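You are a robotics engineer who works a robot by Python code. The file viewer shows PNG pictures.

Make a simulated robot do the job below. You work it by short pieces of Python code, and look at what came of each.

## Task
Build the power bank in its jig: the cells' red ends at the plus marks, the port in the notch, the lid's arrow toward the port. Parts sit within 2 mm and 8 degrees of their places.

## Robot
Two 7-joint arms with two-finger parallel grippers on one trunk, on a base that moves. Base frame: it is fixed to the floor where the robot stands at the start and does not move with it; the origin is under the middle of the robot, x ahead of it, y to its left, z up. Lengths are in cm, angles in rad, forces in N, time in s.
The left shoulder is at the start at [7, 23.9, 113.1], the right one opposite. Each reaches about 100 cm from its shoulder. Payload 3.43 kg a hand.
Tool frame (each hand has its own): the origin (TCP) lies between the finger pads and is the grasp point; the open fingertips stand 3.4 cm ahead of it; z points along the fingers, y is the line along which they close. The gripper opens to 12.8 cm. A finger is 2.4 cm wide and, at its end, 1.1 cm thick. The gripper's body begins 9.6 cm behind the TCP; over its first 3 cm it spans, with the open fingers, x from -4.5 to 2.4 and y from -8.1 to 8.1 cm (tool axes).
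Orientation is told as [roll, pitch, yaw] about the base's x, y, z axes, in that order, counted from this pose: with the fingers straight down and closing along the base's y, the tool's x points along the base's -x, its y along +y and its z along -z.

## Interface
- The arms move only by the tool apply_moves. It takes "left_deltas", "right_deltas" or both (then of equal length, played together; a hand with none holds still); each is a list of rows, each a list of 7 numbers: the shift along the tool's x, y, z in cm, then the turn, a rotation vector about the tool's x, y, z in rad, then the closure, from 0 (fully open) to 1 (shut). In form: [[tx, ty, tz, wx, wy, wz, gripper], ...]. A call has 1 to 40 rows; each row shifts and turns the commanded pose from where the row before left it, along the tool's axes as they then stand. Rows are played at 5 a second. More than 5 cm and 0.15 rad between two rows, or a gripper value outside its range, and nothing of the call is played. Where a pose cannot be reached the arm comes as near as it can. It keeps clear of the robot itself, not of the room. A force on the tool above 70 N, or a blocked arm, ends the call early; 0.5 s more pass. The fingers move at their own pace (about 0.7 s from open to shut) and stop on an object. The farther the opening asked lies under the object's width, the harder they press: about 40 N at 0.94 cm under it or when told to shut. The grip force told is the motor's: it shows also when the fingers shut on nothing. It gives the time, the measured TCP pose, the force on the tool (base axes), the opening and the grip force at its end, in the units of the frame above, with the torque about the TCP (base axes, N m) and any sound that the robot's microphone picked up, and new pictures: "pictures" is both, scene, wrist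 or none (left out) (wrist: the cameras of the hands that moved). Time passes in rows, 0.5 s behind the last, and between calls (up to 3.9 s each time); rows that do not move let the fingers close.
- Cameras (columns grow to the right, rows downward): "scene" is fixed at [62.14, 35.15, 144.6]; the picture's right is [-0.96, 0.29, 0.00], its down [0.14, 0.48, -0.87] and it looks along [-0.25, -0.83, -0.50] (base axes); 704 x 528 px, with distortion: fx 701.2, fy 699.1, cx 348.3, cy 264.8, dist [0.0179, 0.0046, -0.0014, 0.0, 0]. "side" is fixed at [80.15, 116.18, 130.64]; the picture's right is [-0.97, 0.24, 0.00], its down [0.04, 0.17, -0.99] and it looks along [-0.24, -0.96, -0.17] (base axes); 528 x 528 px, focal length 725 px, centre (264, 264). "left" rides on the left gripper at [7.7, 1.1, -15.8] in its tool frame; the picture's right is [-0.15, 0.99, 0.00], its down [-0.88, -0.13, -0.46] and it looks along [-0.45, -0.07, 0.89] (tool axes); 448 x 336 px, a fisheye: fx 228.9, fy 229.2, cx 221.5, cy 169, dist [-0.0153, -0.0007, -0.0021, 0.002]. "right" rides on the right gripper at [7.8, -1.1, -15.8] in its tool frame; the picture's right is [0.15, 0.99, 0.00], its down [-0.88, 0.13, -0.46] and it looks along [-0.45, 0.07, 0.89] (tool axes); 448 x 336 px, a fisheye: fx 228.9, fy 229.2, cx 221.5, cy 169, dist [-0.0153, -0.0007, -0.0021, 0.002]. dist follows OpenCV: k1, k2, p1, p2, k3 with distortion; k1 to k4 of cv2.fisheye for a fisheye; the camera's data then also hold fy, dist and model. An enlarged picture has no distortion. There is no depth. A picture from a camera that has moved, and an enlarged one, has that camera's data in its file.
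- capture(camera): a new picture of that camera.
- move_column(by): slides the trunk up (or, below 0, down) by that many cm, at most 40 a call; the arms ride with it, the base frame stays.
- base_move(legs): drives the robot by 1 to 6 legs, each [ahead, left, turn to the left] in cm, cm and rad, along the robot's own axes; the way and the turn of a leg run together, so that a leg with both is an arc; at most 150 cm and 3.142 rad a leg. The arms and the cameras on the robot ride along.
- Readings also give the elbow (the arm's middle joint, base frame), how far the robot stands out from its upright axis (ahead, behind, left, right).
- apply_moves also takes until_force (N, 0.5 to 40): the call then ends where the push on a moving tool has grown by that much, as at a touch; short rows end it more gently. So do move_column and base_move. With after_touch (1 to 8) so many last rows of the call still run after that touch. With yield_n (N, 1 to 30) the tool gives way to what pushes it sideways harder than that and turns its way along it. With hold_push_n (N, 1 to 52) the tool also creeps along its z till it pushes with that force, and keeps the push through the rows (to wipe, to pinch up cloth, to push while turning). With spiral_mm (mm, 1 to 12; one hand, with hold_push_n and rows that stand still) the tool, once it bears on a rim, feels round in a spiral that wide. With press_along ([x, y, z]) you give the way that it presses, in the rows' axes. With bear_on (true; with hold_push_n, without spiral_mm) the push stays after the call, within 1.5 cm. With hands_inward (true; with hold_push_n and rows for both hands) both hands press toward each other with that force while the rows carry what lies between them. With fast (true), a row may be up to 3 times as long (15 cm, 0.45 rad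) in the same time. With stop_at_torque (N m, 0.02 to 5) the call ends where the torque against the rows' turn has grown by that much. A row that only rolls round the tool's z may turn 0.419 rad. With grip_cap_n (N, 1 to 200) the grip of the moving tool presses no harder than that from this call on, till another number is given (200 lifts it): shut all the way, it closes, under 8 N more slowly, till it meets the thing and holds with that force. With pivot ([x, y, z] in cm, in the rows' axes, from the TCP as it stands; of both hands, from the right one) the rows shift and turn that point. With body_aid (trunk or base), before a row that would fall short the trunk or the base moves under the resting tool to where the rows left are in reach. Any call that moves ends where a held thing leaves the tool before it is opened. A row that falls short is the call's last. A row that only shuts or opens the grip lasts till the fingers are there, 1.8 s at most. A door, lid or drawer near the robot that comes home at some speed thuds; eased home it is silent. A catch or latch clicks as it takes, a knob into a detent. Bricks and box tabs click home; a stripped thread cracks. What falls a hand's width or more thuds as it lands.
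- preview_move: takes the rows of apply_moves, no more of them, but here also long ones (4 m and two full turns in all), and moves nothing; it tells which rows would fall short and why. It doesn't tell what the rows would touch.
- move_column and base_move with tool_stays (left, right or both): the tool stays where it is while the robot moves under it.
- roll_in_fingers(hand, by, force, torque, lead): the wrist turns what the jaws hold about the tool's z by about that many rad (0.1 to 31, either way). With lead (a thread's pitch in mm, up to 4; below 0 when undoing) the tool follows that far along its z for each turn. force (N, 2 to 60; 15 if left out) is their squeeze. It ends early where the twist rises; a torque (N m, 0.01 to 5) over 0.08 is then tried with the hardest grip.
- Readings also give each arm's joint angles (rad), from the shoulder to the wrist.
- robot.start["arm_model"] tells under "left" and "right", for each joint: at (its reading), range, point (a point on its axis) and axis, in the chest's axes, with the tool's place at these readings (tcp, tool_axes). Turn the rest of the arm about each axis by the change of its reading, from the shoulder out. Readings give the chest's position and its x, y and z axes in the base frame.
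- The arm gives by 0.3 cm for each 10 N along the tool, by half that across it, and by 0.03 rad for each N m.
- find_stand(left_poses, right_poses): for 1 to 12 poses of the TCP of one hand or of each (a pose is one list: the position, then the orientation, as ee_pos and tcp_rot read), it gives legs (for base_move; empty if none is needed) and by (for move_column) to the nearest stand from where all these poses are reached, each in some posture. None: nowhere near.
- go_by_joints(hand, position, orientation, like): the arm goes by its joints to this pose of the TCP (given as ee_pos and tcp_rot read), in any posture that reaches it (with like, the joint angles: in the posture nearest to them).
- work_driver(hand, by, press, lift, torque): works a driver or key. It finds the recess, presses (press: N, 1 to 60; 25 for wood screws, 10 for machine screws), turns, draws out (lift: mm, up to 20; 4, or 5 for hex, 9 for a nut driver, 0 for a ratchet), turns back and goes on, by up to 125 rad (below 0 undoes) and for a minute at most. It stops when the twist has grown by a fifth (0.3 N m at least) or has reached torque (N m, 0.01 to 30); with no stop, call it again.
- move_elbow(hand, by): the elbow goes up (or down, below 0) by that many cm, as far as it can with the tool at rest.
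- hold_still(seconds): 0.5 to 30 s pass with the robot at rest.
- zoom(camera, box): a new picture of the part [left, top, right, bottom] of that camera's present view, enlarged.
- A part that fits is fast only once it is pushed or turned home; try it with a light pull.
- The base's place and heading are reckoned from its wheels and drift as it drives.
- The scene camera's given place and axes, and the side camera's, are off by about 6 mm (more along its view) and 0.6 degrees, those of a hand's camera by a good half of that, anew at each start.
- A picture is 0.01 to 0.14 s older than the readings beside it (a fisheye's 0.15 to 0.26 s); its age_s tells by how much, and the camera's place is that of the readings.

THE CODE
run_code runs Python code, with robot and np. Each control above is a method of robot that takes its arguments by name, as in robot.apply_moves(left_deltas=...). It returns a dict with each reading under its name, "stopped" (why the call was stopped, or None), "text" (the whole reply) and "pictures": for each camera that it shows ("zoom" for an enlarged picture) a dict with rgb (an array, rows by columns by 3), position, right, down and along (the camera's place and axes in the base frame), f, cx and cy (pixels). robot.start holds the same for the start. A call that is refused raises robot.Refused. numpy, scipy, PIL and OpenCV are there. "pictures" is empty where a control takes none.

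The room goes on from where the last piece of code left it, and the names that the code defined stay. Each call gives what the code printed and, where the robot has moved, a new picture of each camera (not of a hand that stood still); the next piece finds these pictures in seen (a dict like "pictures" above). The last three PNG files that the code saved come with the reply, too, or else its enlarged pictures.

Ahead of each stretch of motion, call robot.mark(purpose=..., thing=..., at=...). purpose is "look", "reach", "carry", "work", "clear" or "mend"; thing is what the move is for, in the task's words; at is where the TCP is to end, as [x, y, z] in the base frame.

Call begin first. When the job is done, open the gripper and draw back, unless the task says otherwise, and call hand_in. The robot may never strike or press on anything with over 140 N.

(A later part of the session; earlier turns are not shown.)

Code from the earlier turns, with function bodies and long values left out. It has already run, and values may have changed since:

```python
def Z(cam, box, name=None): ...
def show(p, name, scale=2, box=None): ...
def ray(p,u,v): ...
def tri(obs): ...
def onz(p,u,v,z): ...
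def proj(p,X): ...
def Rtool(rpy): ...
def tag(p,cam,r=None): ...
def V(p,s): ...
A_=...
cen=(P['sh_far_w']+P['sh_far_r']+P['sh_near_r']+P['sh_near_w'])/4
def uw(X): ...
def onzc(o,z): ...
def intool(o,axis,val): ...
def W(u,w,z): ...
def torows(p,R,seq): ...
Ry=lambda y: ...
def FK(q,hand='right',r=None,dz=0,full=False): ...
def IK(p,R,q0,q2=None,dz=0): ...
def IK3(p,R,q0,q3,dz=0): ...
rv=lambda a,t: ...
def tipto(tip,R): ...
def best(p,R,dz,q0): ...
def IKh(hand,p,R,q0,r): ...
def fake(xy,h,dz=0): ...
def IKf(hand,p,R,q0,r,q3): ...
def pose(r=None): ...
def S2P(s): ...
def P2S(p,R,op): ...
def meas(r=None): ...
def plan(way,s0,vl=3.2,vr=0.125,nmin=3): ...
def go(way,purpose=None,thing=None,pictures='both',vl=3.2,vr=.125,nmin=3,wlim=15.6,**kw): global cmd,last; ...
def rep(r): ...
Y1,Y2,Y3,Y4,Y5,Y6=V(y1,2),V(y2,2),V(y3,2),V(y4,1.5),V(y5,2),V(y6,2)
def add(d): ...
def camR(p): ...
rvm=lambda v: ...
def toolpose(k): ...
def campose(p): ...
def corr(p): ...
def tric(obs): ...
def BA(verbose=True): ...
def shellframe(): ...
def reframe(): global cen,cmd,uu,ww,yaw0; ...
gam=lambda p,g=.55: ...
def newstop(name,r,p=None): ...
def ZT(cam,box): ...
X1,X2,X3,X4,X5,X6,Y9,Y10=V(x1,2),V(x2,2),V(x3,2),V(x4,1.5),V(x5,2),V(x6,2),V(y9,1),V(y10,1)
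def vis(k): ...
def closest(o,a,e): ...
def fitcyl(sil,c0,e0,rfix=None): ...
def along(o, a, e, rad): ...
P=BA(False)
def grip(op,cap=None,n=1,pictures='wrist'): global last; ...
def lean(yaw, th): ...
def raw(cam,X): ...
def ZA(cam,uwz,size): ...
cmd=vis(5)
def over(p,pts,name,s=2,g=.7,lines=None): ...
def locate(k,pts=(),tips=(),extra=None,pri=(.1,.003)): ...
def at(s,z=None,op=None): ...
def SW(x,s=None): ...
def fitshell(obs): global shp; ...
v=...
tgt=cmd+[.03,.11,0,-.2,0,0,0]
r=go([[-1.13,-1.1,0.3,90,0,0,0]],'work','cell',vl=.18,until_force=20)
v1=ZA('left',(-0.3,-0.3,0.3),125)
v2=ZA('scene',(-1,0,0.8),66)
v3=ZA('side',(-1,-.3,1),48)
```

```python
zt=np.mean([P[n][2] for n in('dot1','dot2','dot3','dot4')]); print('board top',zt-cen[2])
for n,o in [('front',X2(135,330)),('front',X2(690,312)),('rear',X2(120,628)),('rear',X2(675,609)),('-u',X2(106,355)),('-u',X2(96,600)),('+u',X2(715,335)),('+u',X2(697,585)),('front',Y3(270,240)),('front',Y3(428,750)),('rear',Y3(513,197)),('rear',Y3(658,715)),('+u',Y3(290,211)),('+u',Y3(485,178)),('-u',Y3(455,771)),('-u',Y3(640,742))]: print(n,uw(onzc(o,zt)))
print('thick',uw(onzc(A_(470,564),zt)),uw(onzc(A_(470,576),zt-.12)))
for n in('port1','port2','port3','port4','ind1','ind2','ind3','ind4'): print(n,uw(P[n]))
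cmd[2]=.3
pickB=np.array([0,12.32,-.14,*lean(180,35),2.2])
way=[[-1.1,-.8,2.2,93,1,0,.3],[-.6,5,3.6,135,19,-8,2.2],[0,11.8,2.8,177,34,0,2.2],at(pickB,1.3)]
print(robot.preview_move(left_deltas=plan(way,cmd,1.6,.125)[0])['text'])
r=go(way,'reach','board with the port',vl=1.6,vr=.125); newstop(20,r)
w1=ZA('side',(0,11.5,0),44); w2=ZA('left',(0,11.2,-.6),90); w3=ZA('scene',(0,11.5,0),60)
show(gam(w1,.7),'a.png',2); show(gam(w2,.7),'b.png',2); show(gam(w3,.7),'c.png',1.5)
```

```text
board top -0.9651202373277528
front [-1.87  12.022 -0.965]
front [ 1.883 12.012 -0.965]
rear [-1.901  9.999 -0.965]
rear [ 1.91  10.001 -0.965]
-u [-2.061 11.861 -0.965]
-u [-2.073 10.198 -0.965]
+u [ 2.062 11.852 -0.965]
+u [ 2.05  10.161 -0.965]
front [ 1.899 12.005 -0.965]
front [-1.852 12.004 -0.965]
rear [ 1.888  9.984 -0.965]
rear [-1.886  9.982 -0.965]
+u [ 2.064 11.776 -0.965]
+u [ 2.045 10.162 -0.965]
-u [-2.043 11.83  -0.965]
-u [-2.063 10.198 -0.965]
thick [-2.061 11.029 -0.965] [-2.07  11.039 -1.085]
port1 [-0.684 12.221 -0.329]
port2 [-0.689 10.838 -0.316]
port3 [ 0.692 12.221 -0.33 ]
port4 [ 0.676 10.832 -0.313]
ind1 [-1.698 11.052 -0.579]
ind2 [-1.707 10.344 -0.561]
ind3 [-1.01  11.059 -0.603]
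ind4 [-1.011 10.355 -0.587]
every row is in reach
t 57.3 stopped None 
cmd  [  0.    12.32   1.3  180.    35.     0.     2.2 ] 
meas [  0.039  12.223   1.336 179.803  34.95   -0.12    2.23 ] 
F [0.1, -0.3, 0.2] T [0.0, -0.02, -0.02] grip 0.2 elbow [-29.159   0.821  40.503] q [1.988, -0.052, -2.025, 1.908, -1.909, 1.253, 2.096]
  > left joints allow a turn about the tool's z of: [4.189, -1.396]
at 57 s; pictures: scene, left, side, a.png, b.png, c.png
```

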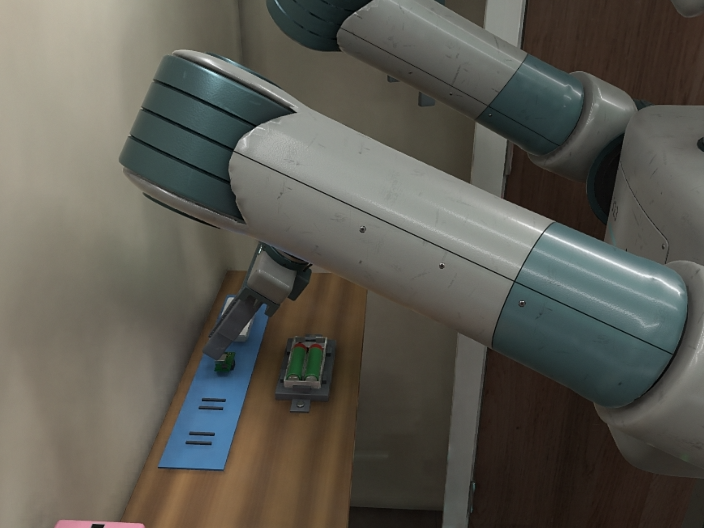

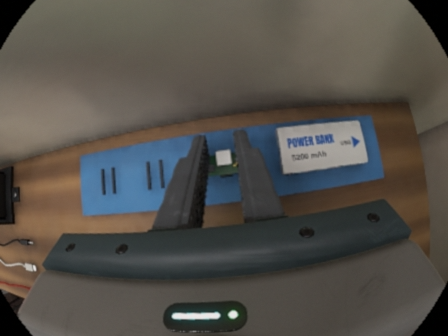

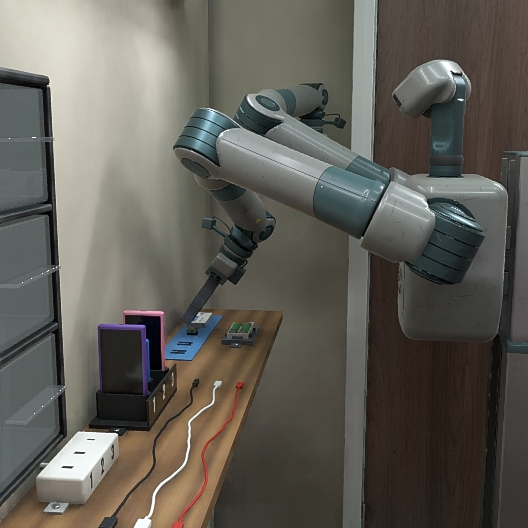

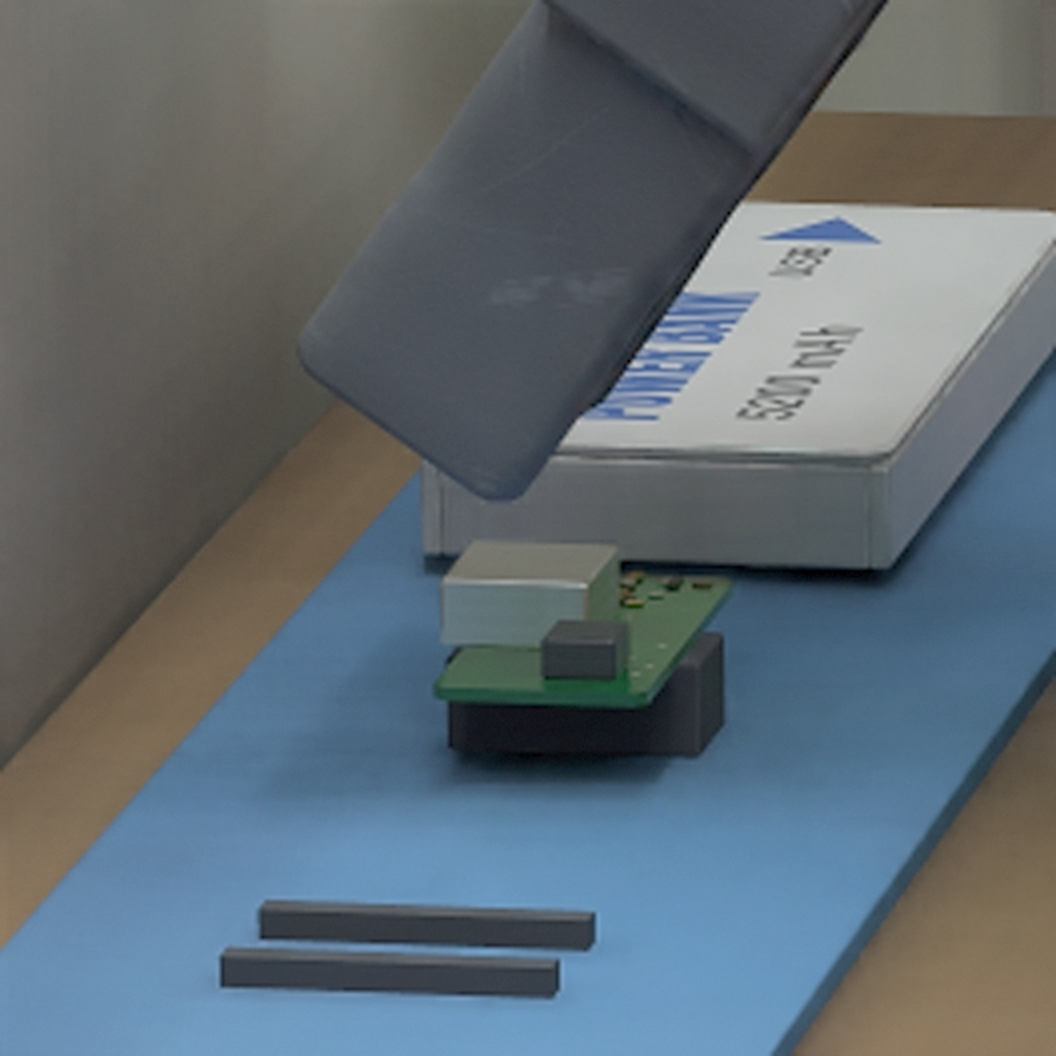

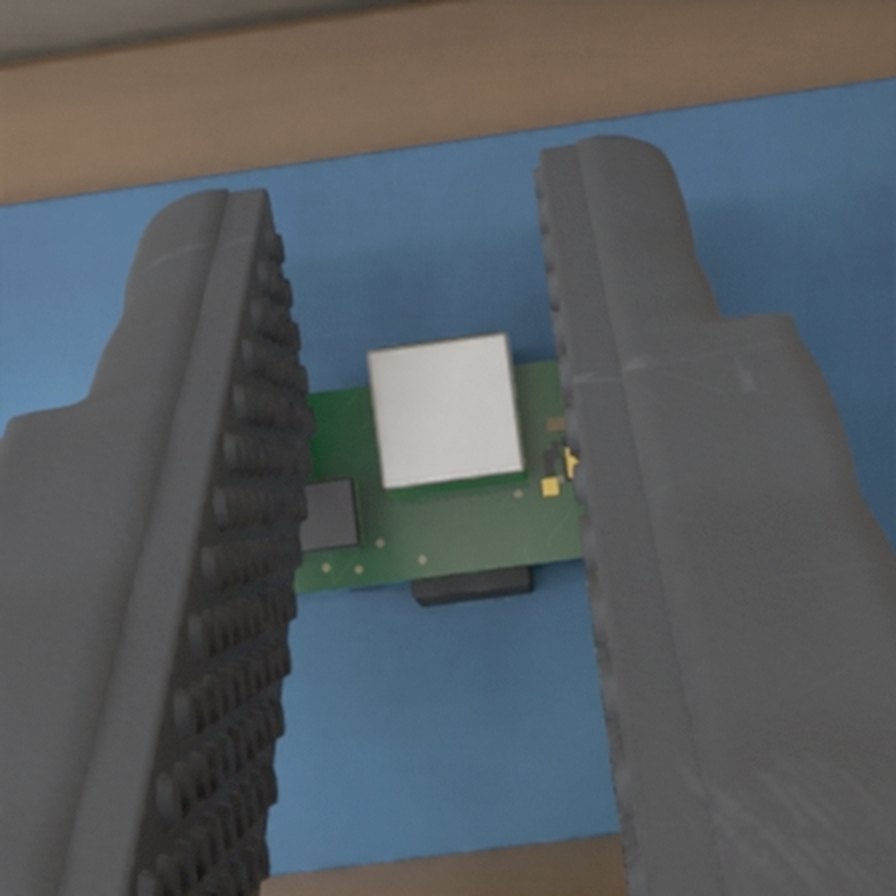

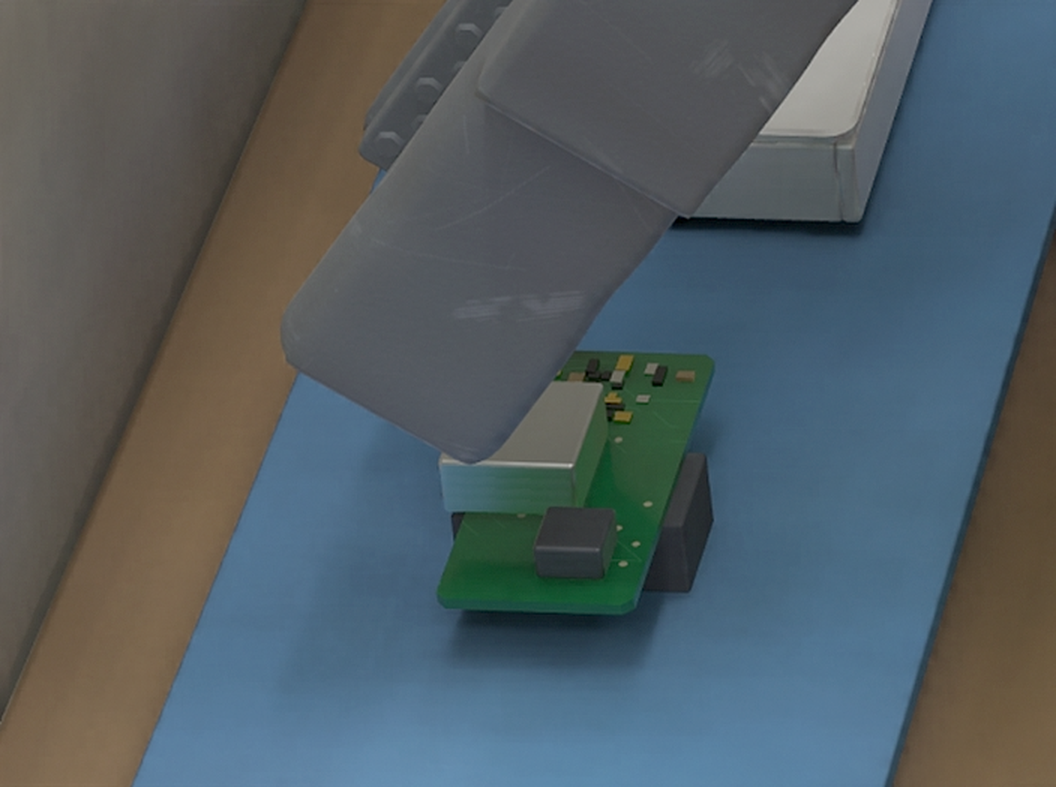

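```python
W1,W2,W3=V(w1,2),V(w2,2),V(w3,1.5)
v=locate(20,[('port1',W2(366,351)),('port2',W2(385,490)),('port3',W2(507,332)),('port4',W2(525,471)),('dot1',W2(518,494)),('dot2',W2(422,560)),('dot3',W2(359,569)),('dot4',W2(326,568))],[([0,-2.1,3.39],W1(400,436)),([0,-2.1,3.39],W3(382,414))])
assert np.abs(v[:3]-cmd[:3]).max()<.35
cmd[:6]=v[:6]
r=go([at(pickB,.6),at(pickB,-.1)],'reach','board with the port',vl=.3,until_force=2.5); newstop(21,r)
w1=ZA('side',(0,11.5,0),44); w2=ZT('left',[180,115,270,205]); w3=ZA('scene',(0,11.5,0),60)
show(gam(w1,.7),'a.png',2); show(gam(w2,.7),'b.png',2); show(gam(w3,.7),'c.png',1.5)
```

```text
loc res [ 0.2  0.5 -0.  -0.1 -0.  -0.1  1.2 -0.1 -0.7 -0.5  0.1 -0.1 -0.9  0.1  0.1 -0.2  0.6 -0.1 -0.3  0.5 -0.2  0.1 -0.7  0.8 -0.5 -0.9]
vis [  0.003  12.298   1.373 179.881  35.014  -0.147   2.23 ]
t 59.0 stopped None 
cmd  [  0.    12.32  -0.1  180.    35.     0.     2.2 ] 
meas [  0.007  12.385  -0.128 180.298  34.835   0.281   2.23 ] 
F [0.7, 1.5, 1.1] T [0.02, 0.04, 0.0] grip 0.1 elbow [-28.807   0.655  39.733] q [1.963, -0.061, -2.039, 1.901, -1.93, 1.257, 2.117]
  > left joints allow a turn about the tool's z of: [3.491, -1.396]
at 59 s; pictures: scene, left, side, a.png, b.png, c.png
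```

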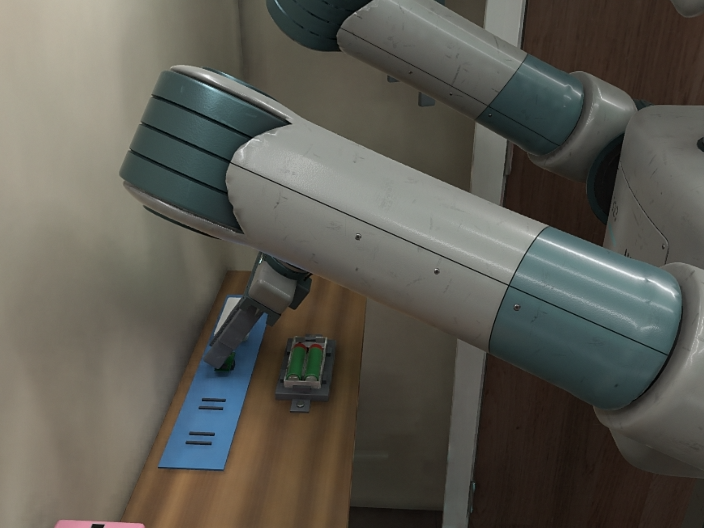

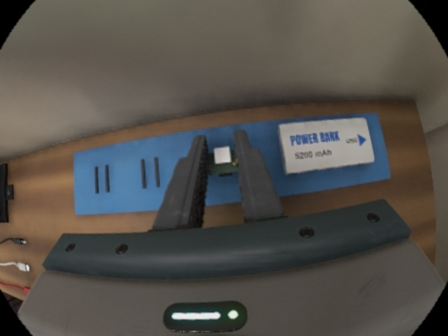

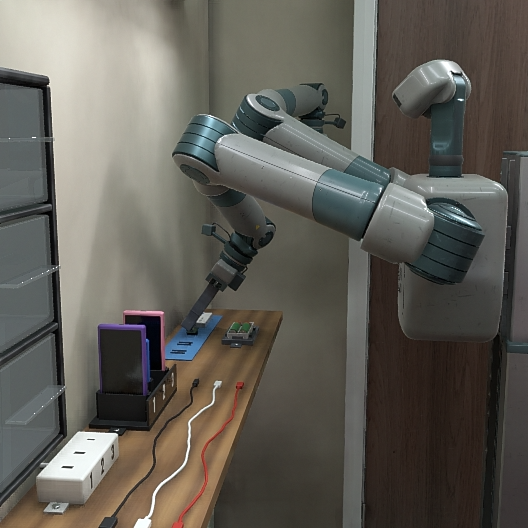

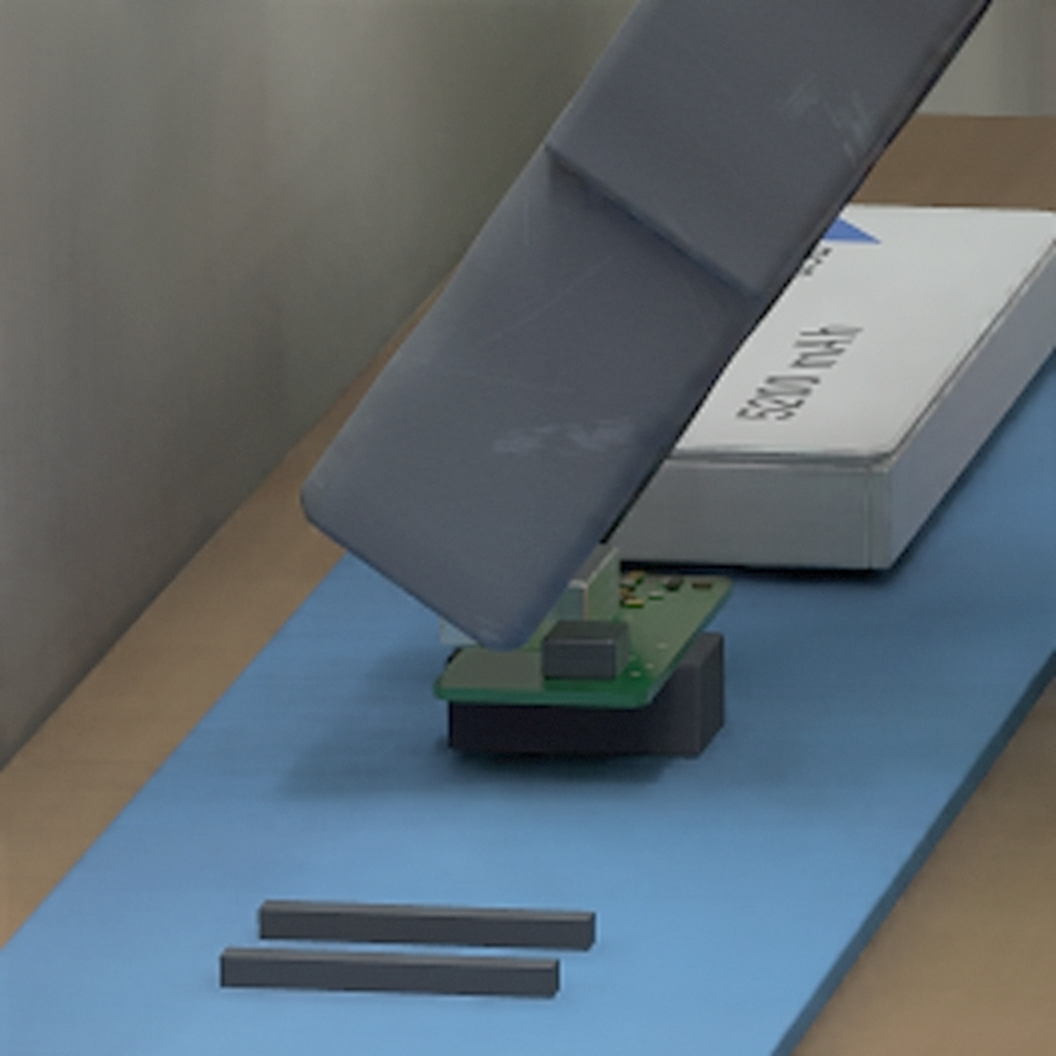

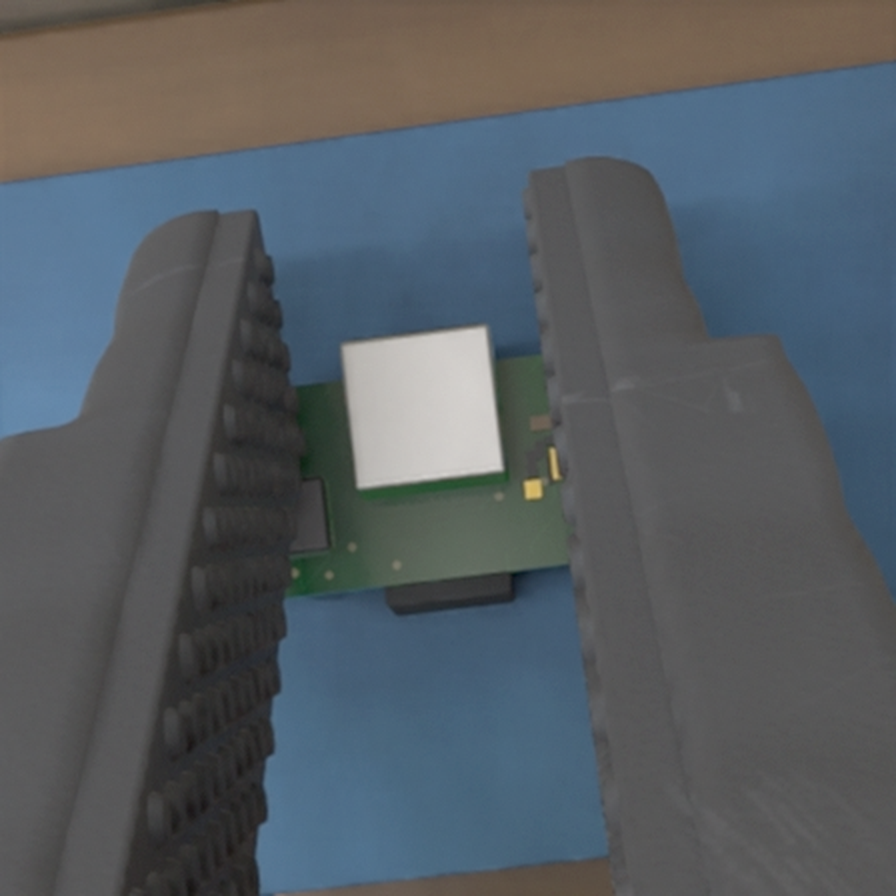

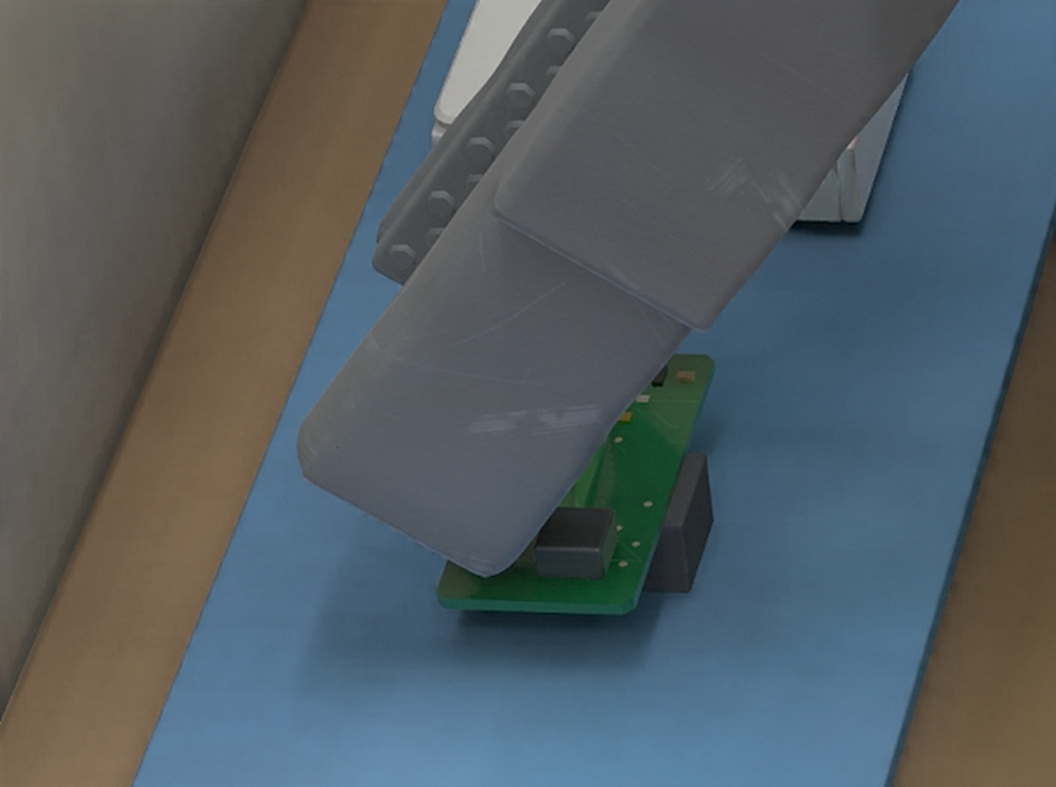

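```python
s=at(pickB,-.17,0)
r=robot.apply_moves(left_deltas=torows(*S2P(cmd)[:2],[S2P(s)])+[[0,0,0,0,0,0,1.]],grip_cap_n=20,pictures='wrist'); last=r; cmd=s.copy(); rep(r); newstop(22,r)
g1=ZA('side',(0,11.5,0),44); g2=ZT('left',[180,115,270,205]); g3=ZA('scene',(0,11.5,0),60)
assert 1.1<r['left_gripper_width']<1.5
r=go([at(s,.55)],'carry','board with the port',vl=.25,pictures='wrist'); newstop(23,r)
w1=ZA('side',(0,11.5,0),44); w2=ZT('left',[180,115,270,205]); w3=ZA('scene',(0,11.5,0),60)
show(np.hstack([gam(g1,.7),gam(w1,.7)]),'a.png',1.4); show(np.hstack([gam(g2,.7),gam(w2,.7)]),'b.png',1.6); show(gam(w3,.7),'c.png',1.5)
```

```text
t 59.9 stopped None 
cmd  [  0.    12.32  -0.17 180.    35.     0.     0.  ] 
meas [  0.022  12.382  -0.172 180.352  35.006   0.465   1.3  ] 
F [0.2, -0.1, 2.8] T [0.0, 0.02, 0.01] grip 18.8 elbow [-28.499   1.113  39.763] q [1.962, -0.063, -2.039, 1.899, -1.932, 1.257, 2.117]
  > left joints allow a turn about the tool's z of: [3.491, -1.396]
t 61.2 stopped None 
cmd  [  0.    12.32   0.55 180.    35.     0.     0.  ] 
meas [ -0.051  12.288   0.332 180.24   34.835   0.246   1.3  ] 
F [-0.5, 0.7, 0.3] T [-0.01, 0.03, 0.0] grip 18.7 elbow [-28.748   0.581  40.113] q [1.977, -0.063, -2.037, 1.899, -1.915, 1.25, 2.108]
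  > left joints allow a turn about the tool's z of: [3.84, -1.396]
at 61 s; pictures: scene, left, side, a.png, b.png, c.png
```

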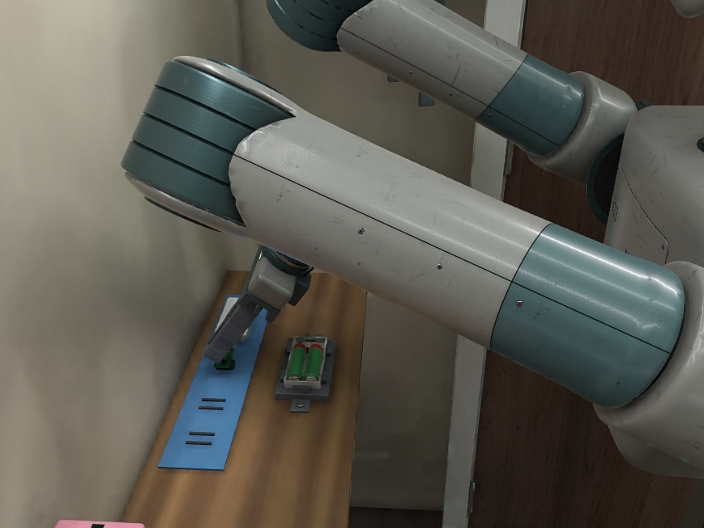

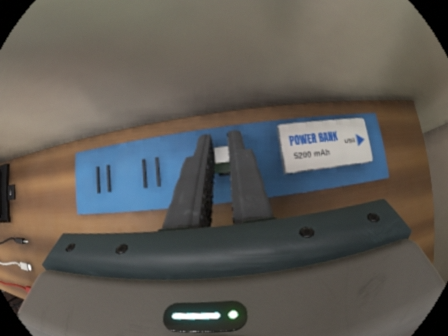

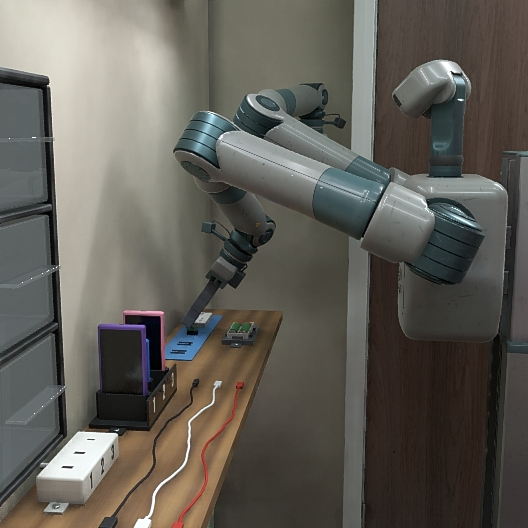

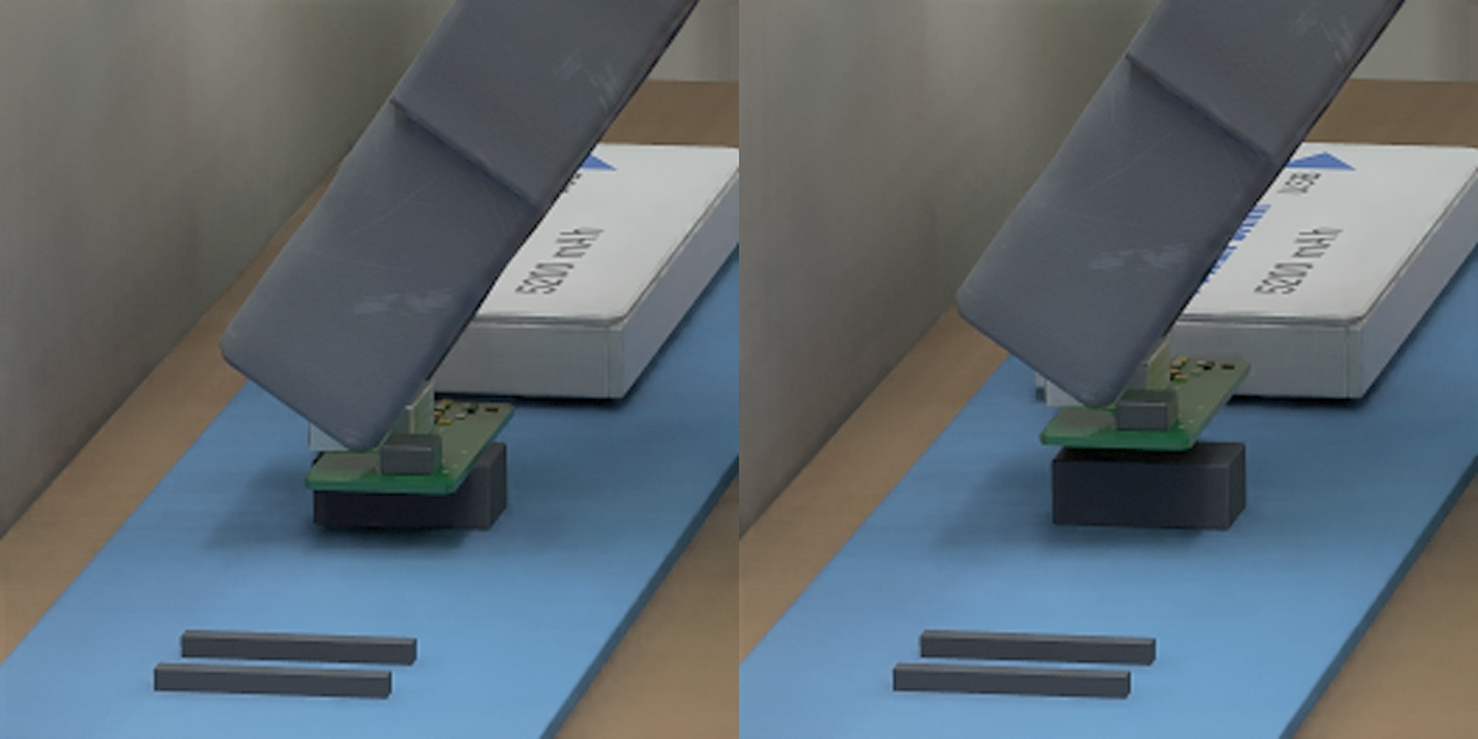

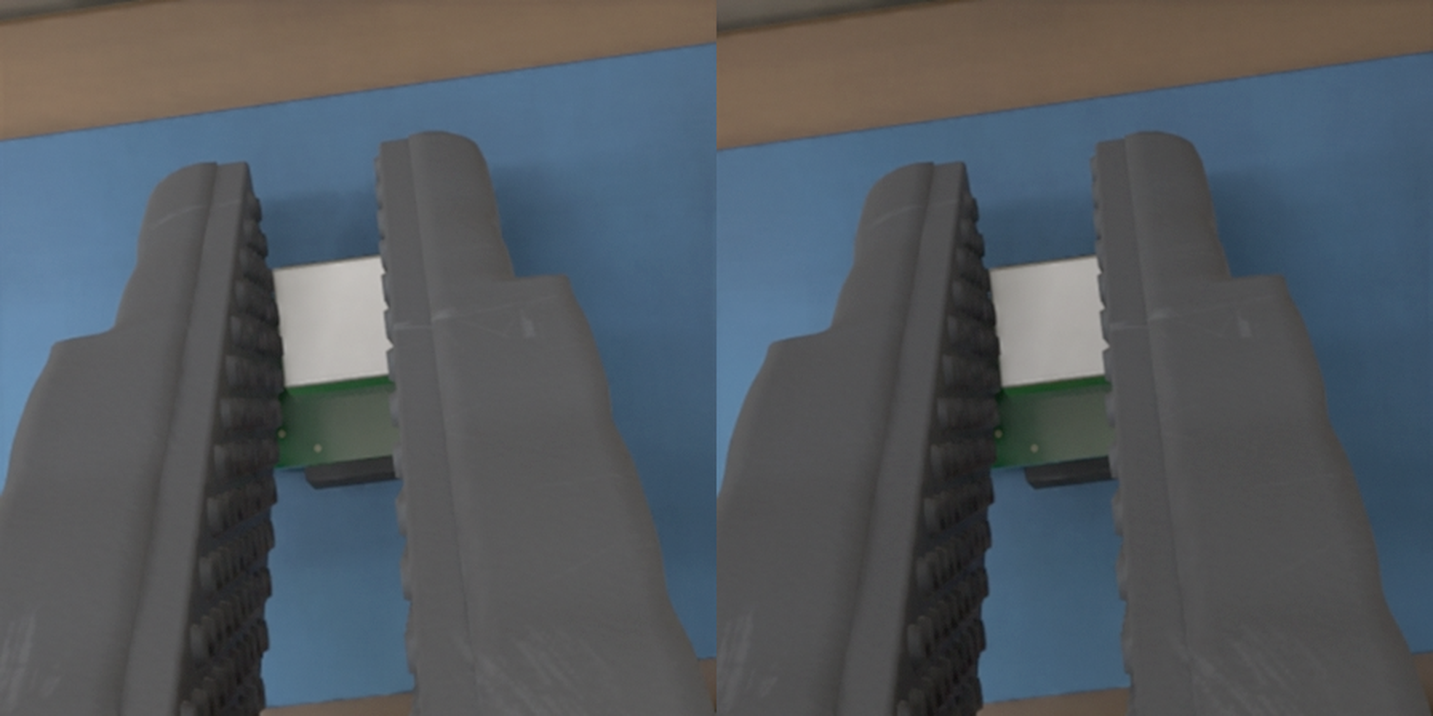

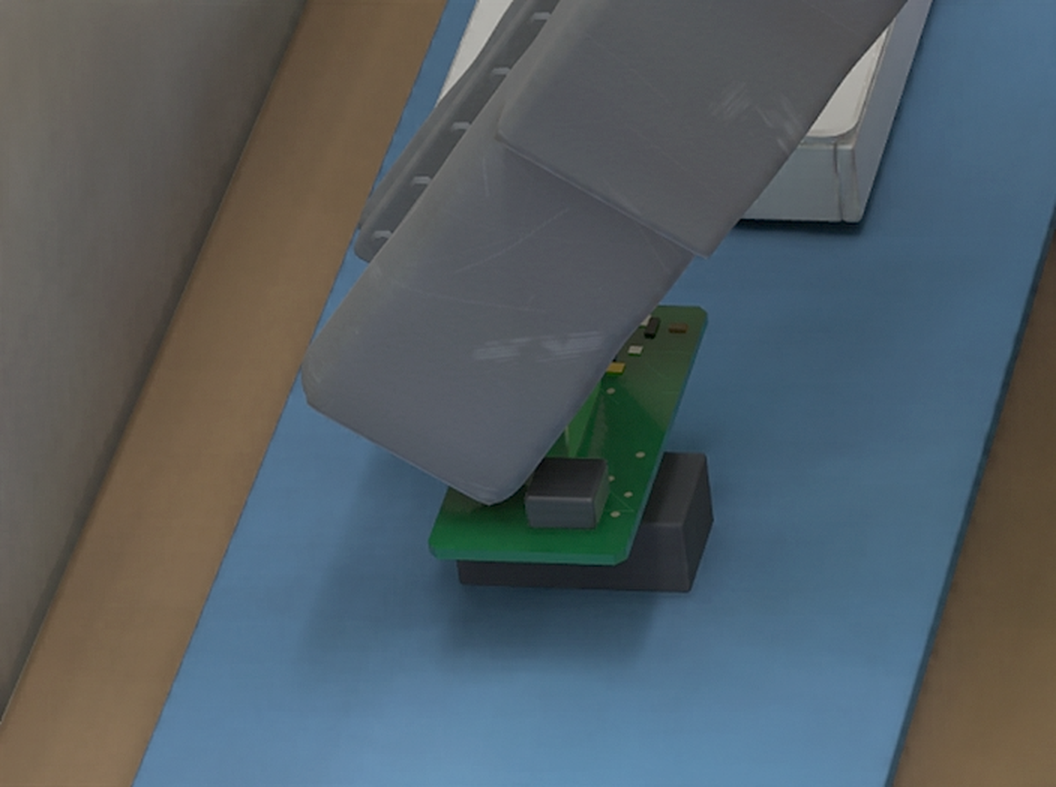

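```python
placeB=np.array([4.88,0,.075,*lean(90,35),0])
way=[[.1,12.1,1.5,*lean(179,35),0],[.9,10.2,2.7,*lean(166,35),0],[2.9,5.5,3.1,*lean(130,35),0],[4.8,.4,2.6,*lean(92,35),0],at(placeB,1.4)]
print(robot.preview_move(left_deltas=plan(way,cmd,1.3,.11)[0])['text'])
r=go(way,'carry','board with the port',vl=1.2,vr=.11); newstop(24,r)
v1=ZT('left',[180,115,270,205]); v2=ZA('scene',(3,0,0.6),60); v3=ZA('side',(3,0,.6),44)
show(gam(v1,.7),'a.png',2); show(gam(v2,.7),'b.png',1.5); show(gam(v3,.7),'c.png',2)
```

```text
every row is in reach
t 65.5 stopped None 
cmd  [  4.88   0.     1.4   90.     0.   -35.     0.  ] 
meas [  4.933   0.041   1.33   90.175   0.057 -35.065   1.3  ] 
F [0.6, -1.0, -0.4] T [0.01, -0.03, 0.02] grip 19.0 elbow [-38.397   0.185  43.083] q [2.061, 0.161, -2.162, 2.054, -1.55, 0.335, 0.342]
  > left joints allow a turn about the tool's z of: [3.316, -5.411]
at 66 s; pictures: scene, left, side, a.png, b.png, c.png
```

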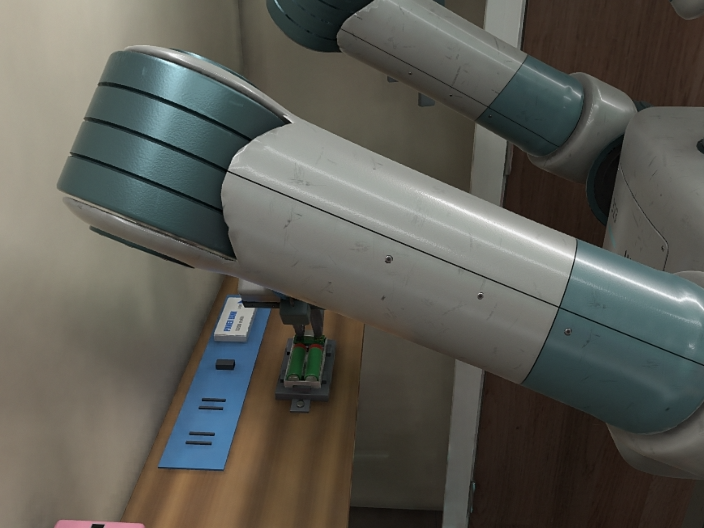

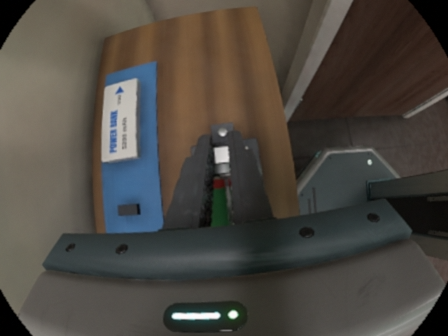

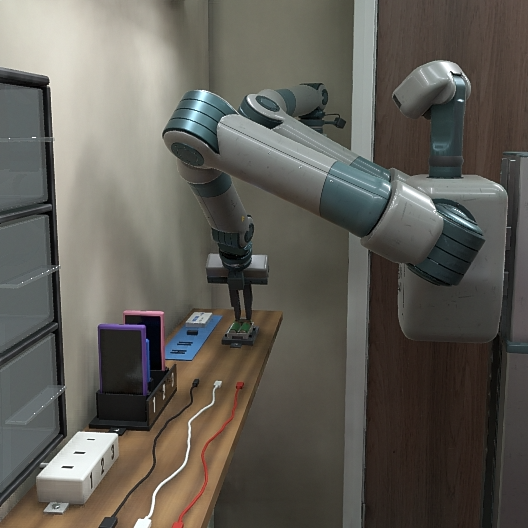

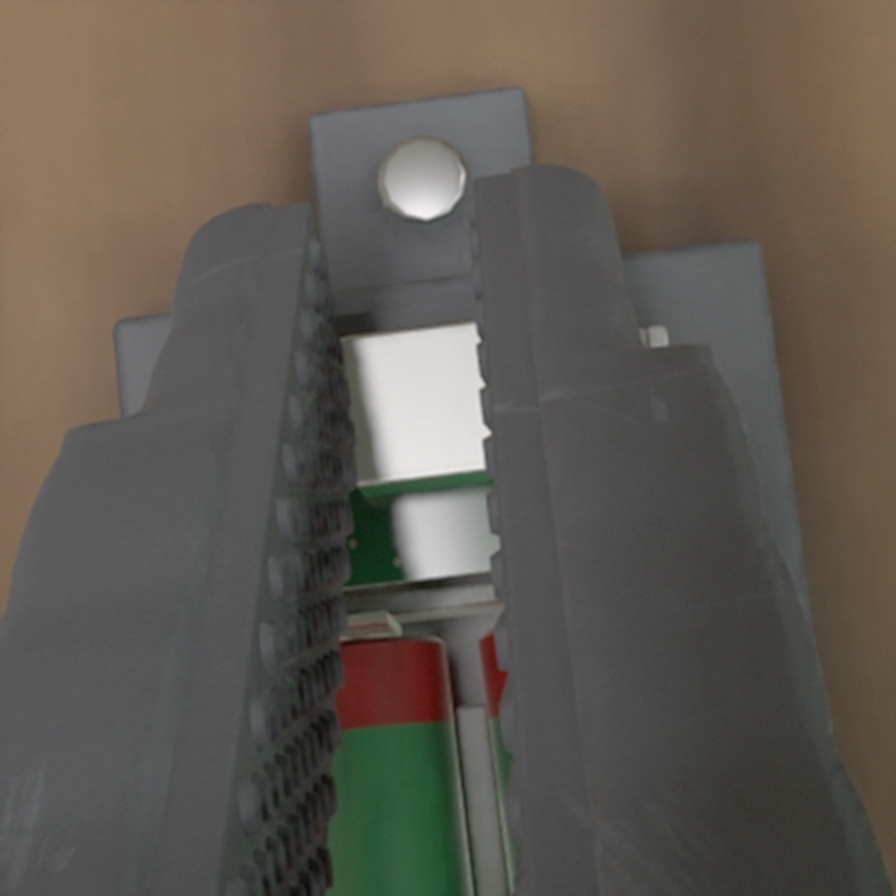

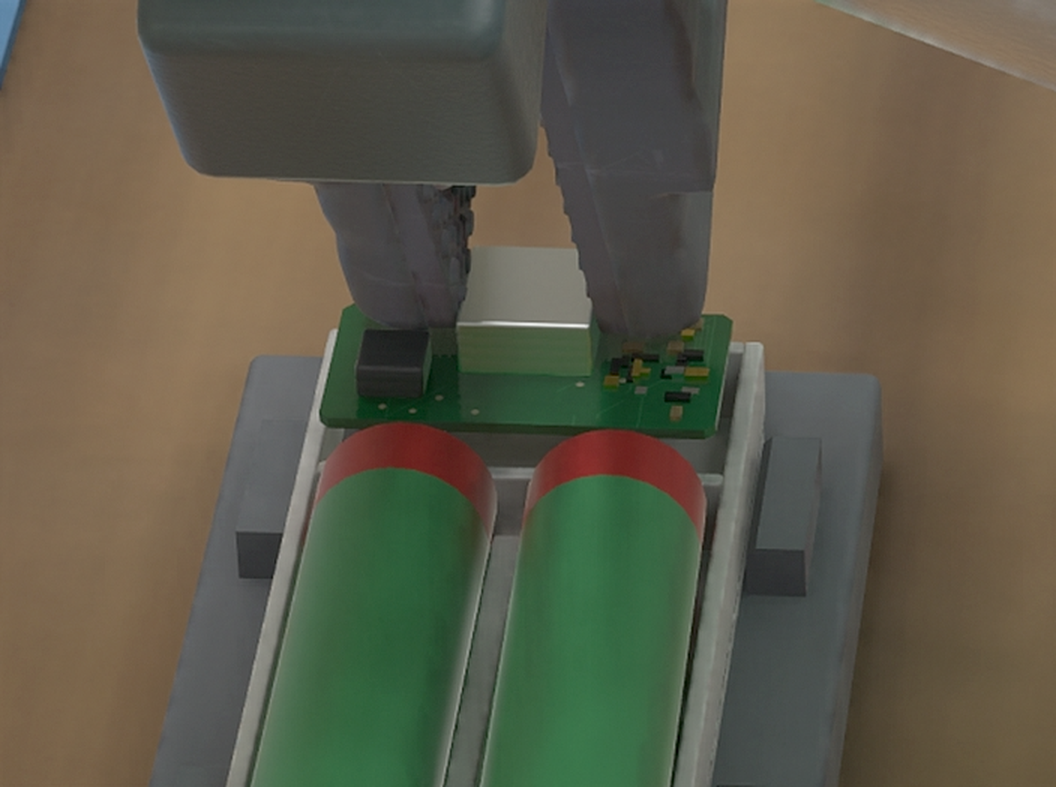

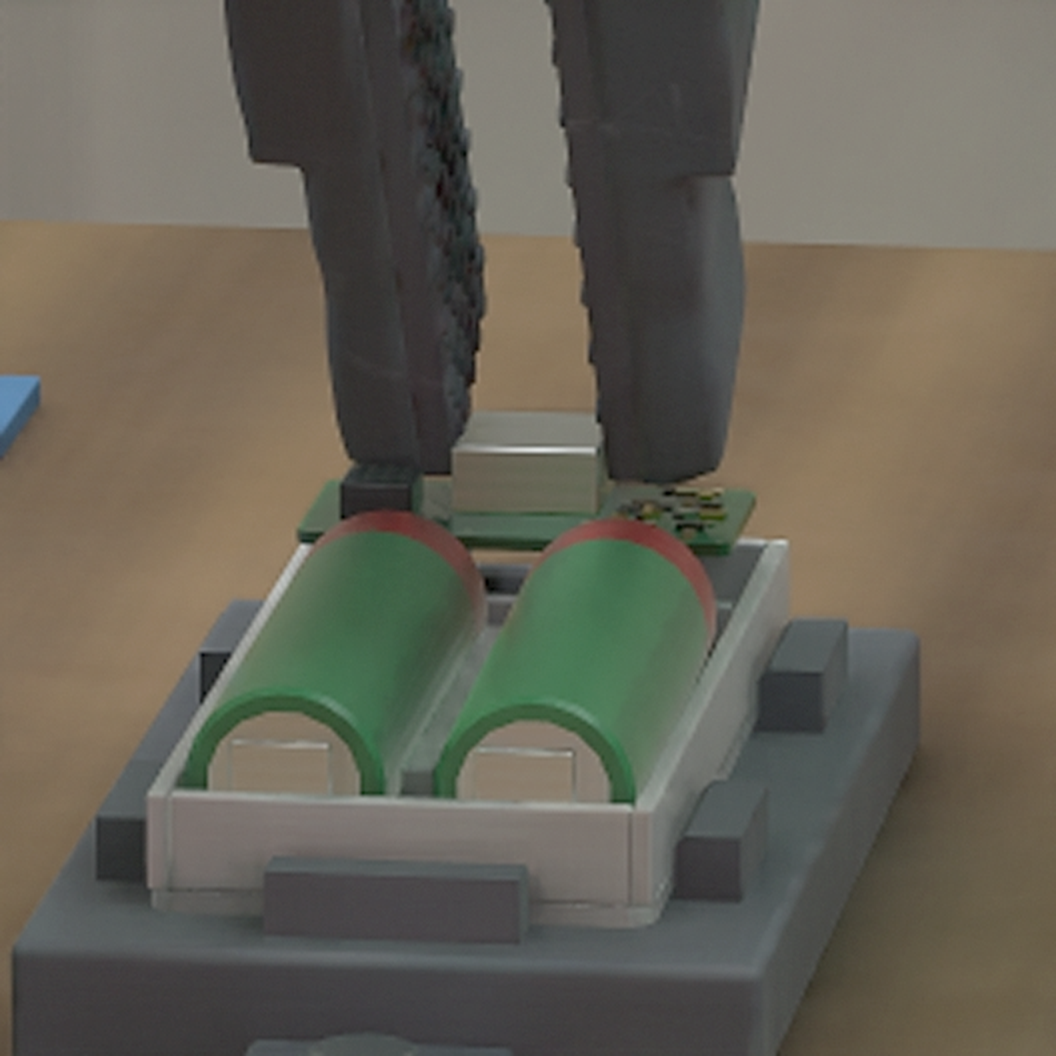

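```python
V1,V2,V3=V(v1,2),V(v2,1.5),V(v3,2)
v4=ZT('left',[96,56,166,126]); v5=ZT('left',[204,140,264,200]); v6=ZA('scene',(-3.5,0,0),50)
show(gam(v4,.7),'a.png',2); show(gam(v5,.8),'b.png',2.4); show(gam(v6,.7),'c.png',1.5)
```

```text
at 66 s; pictures: a.png, b.png, c.png
```

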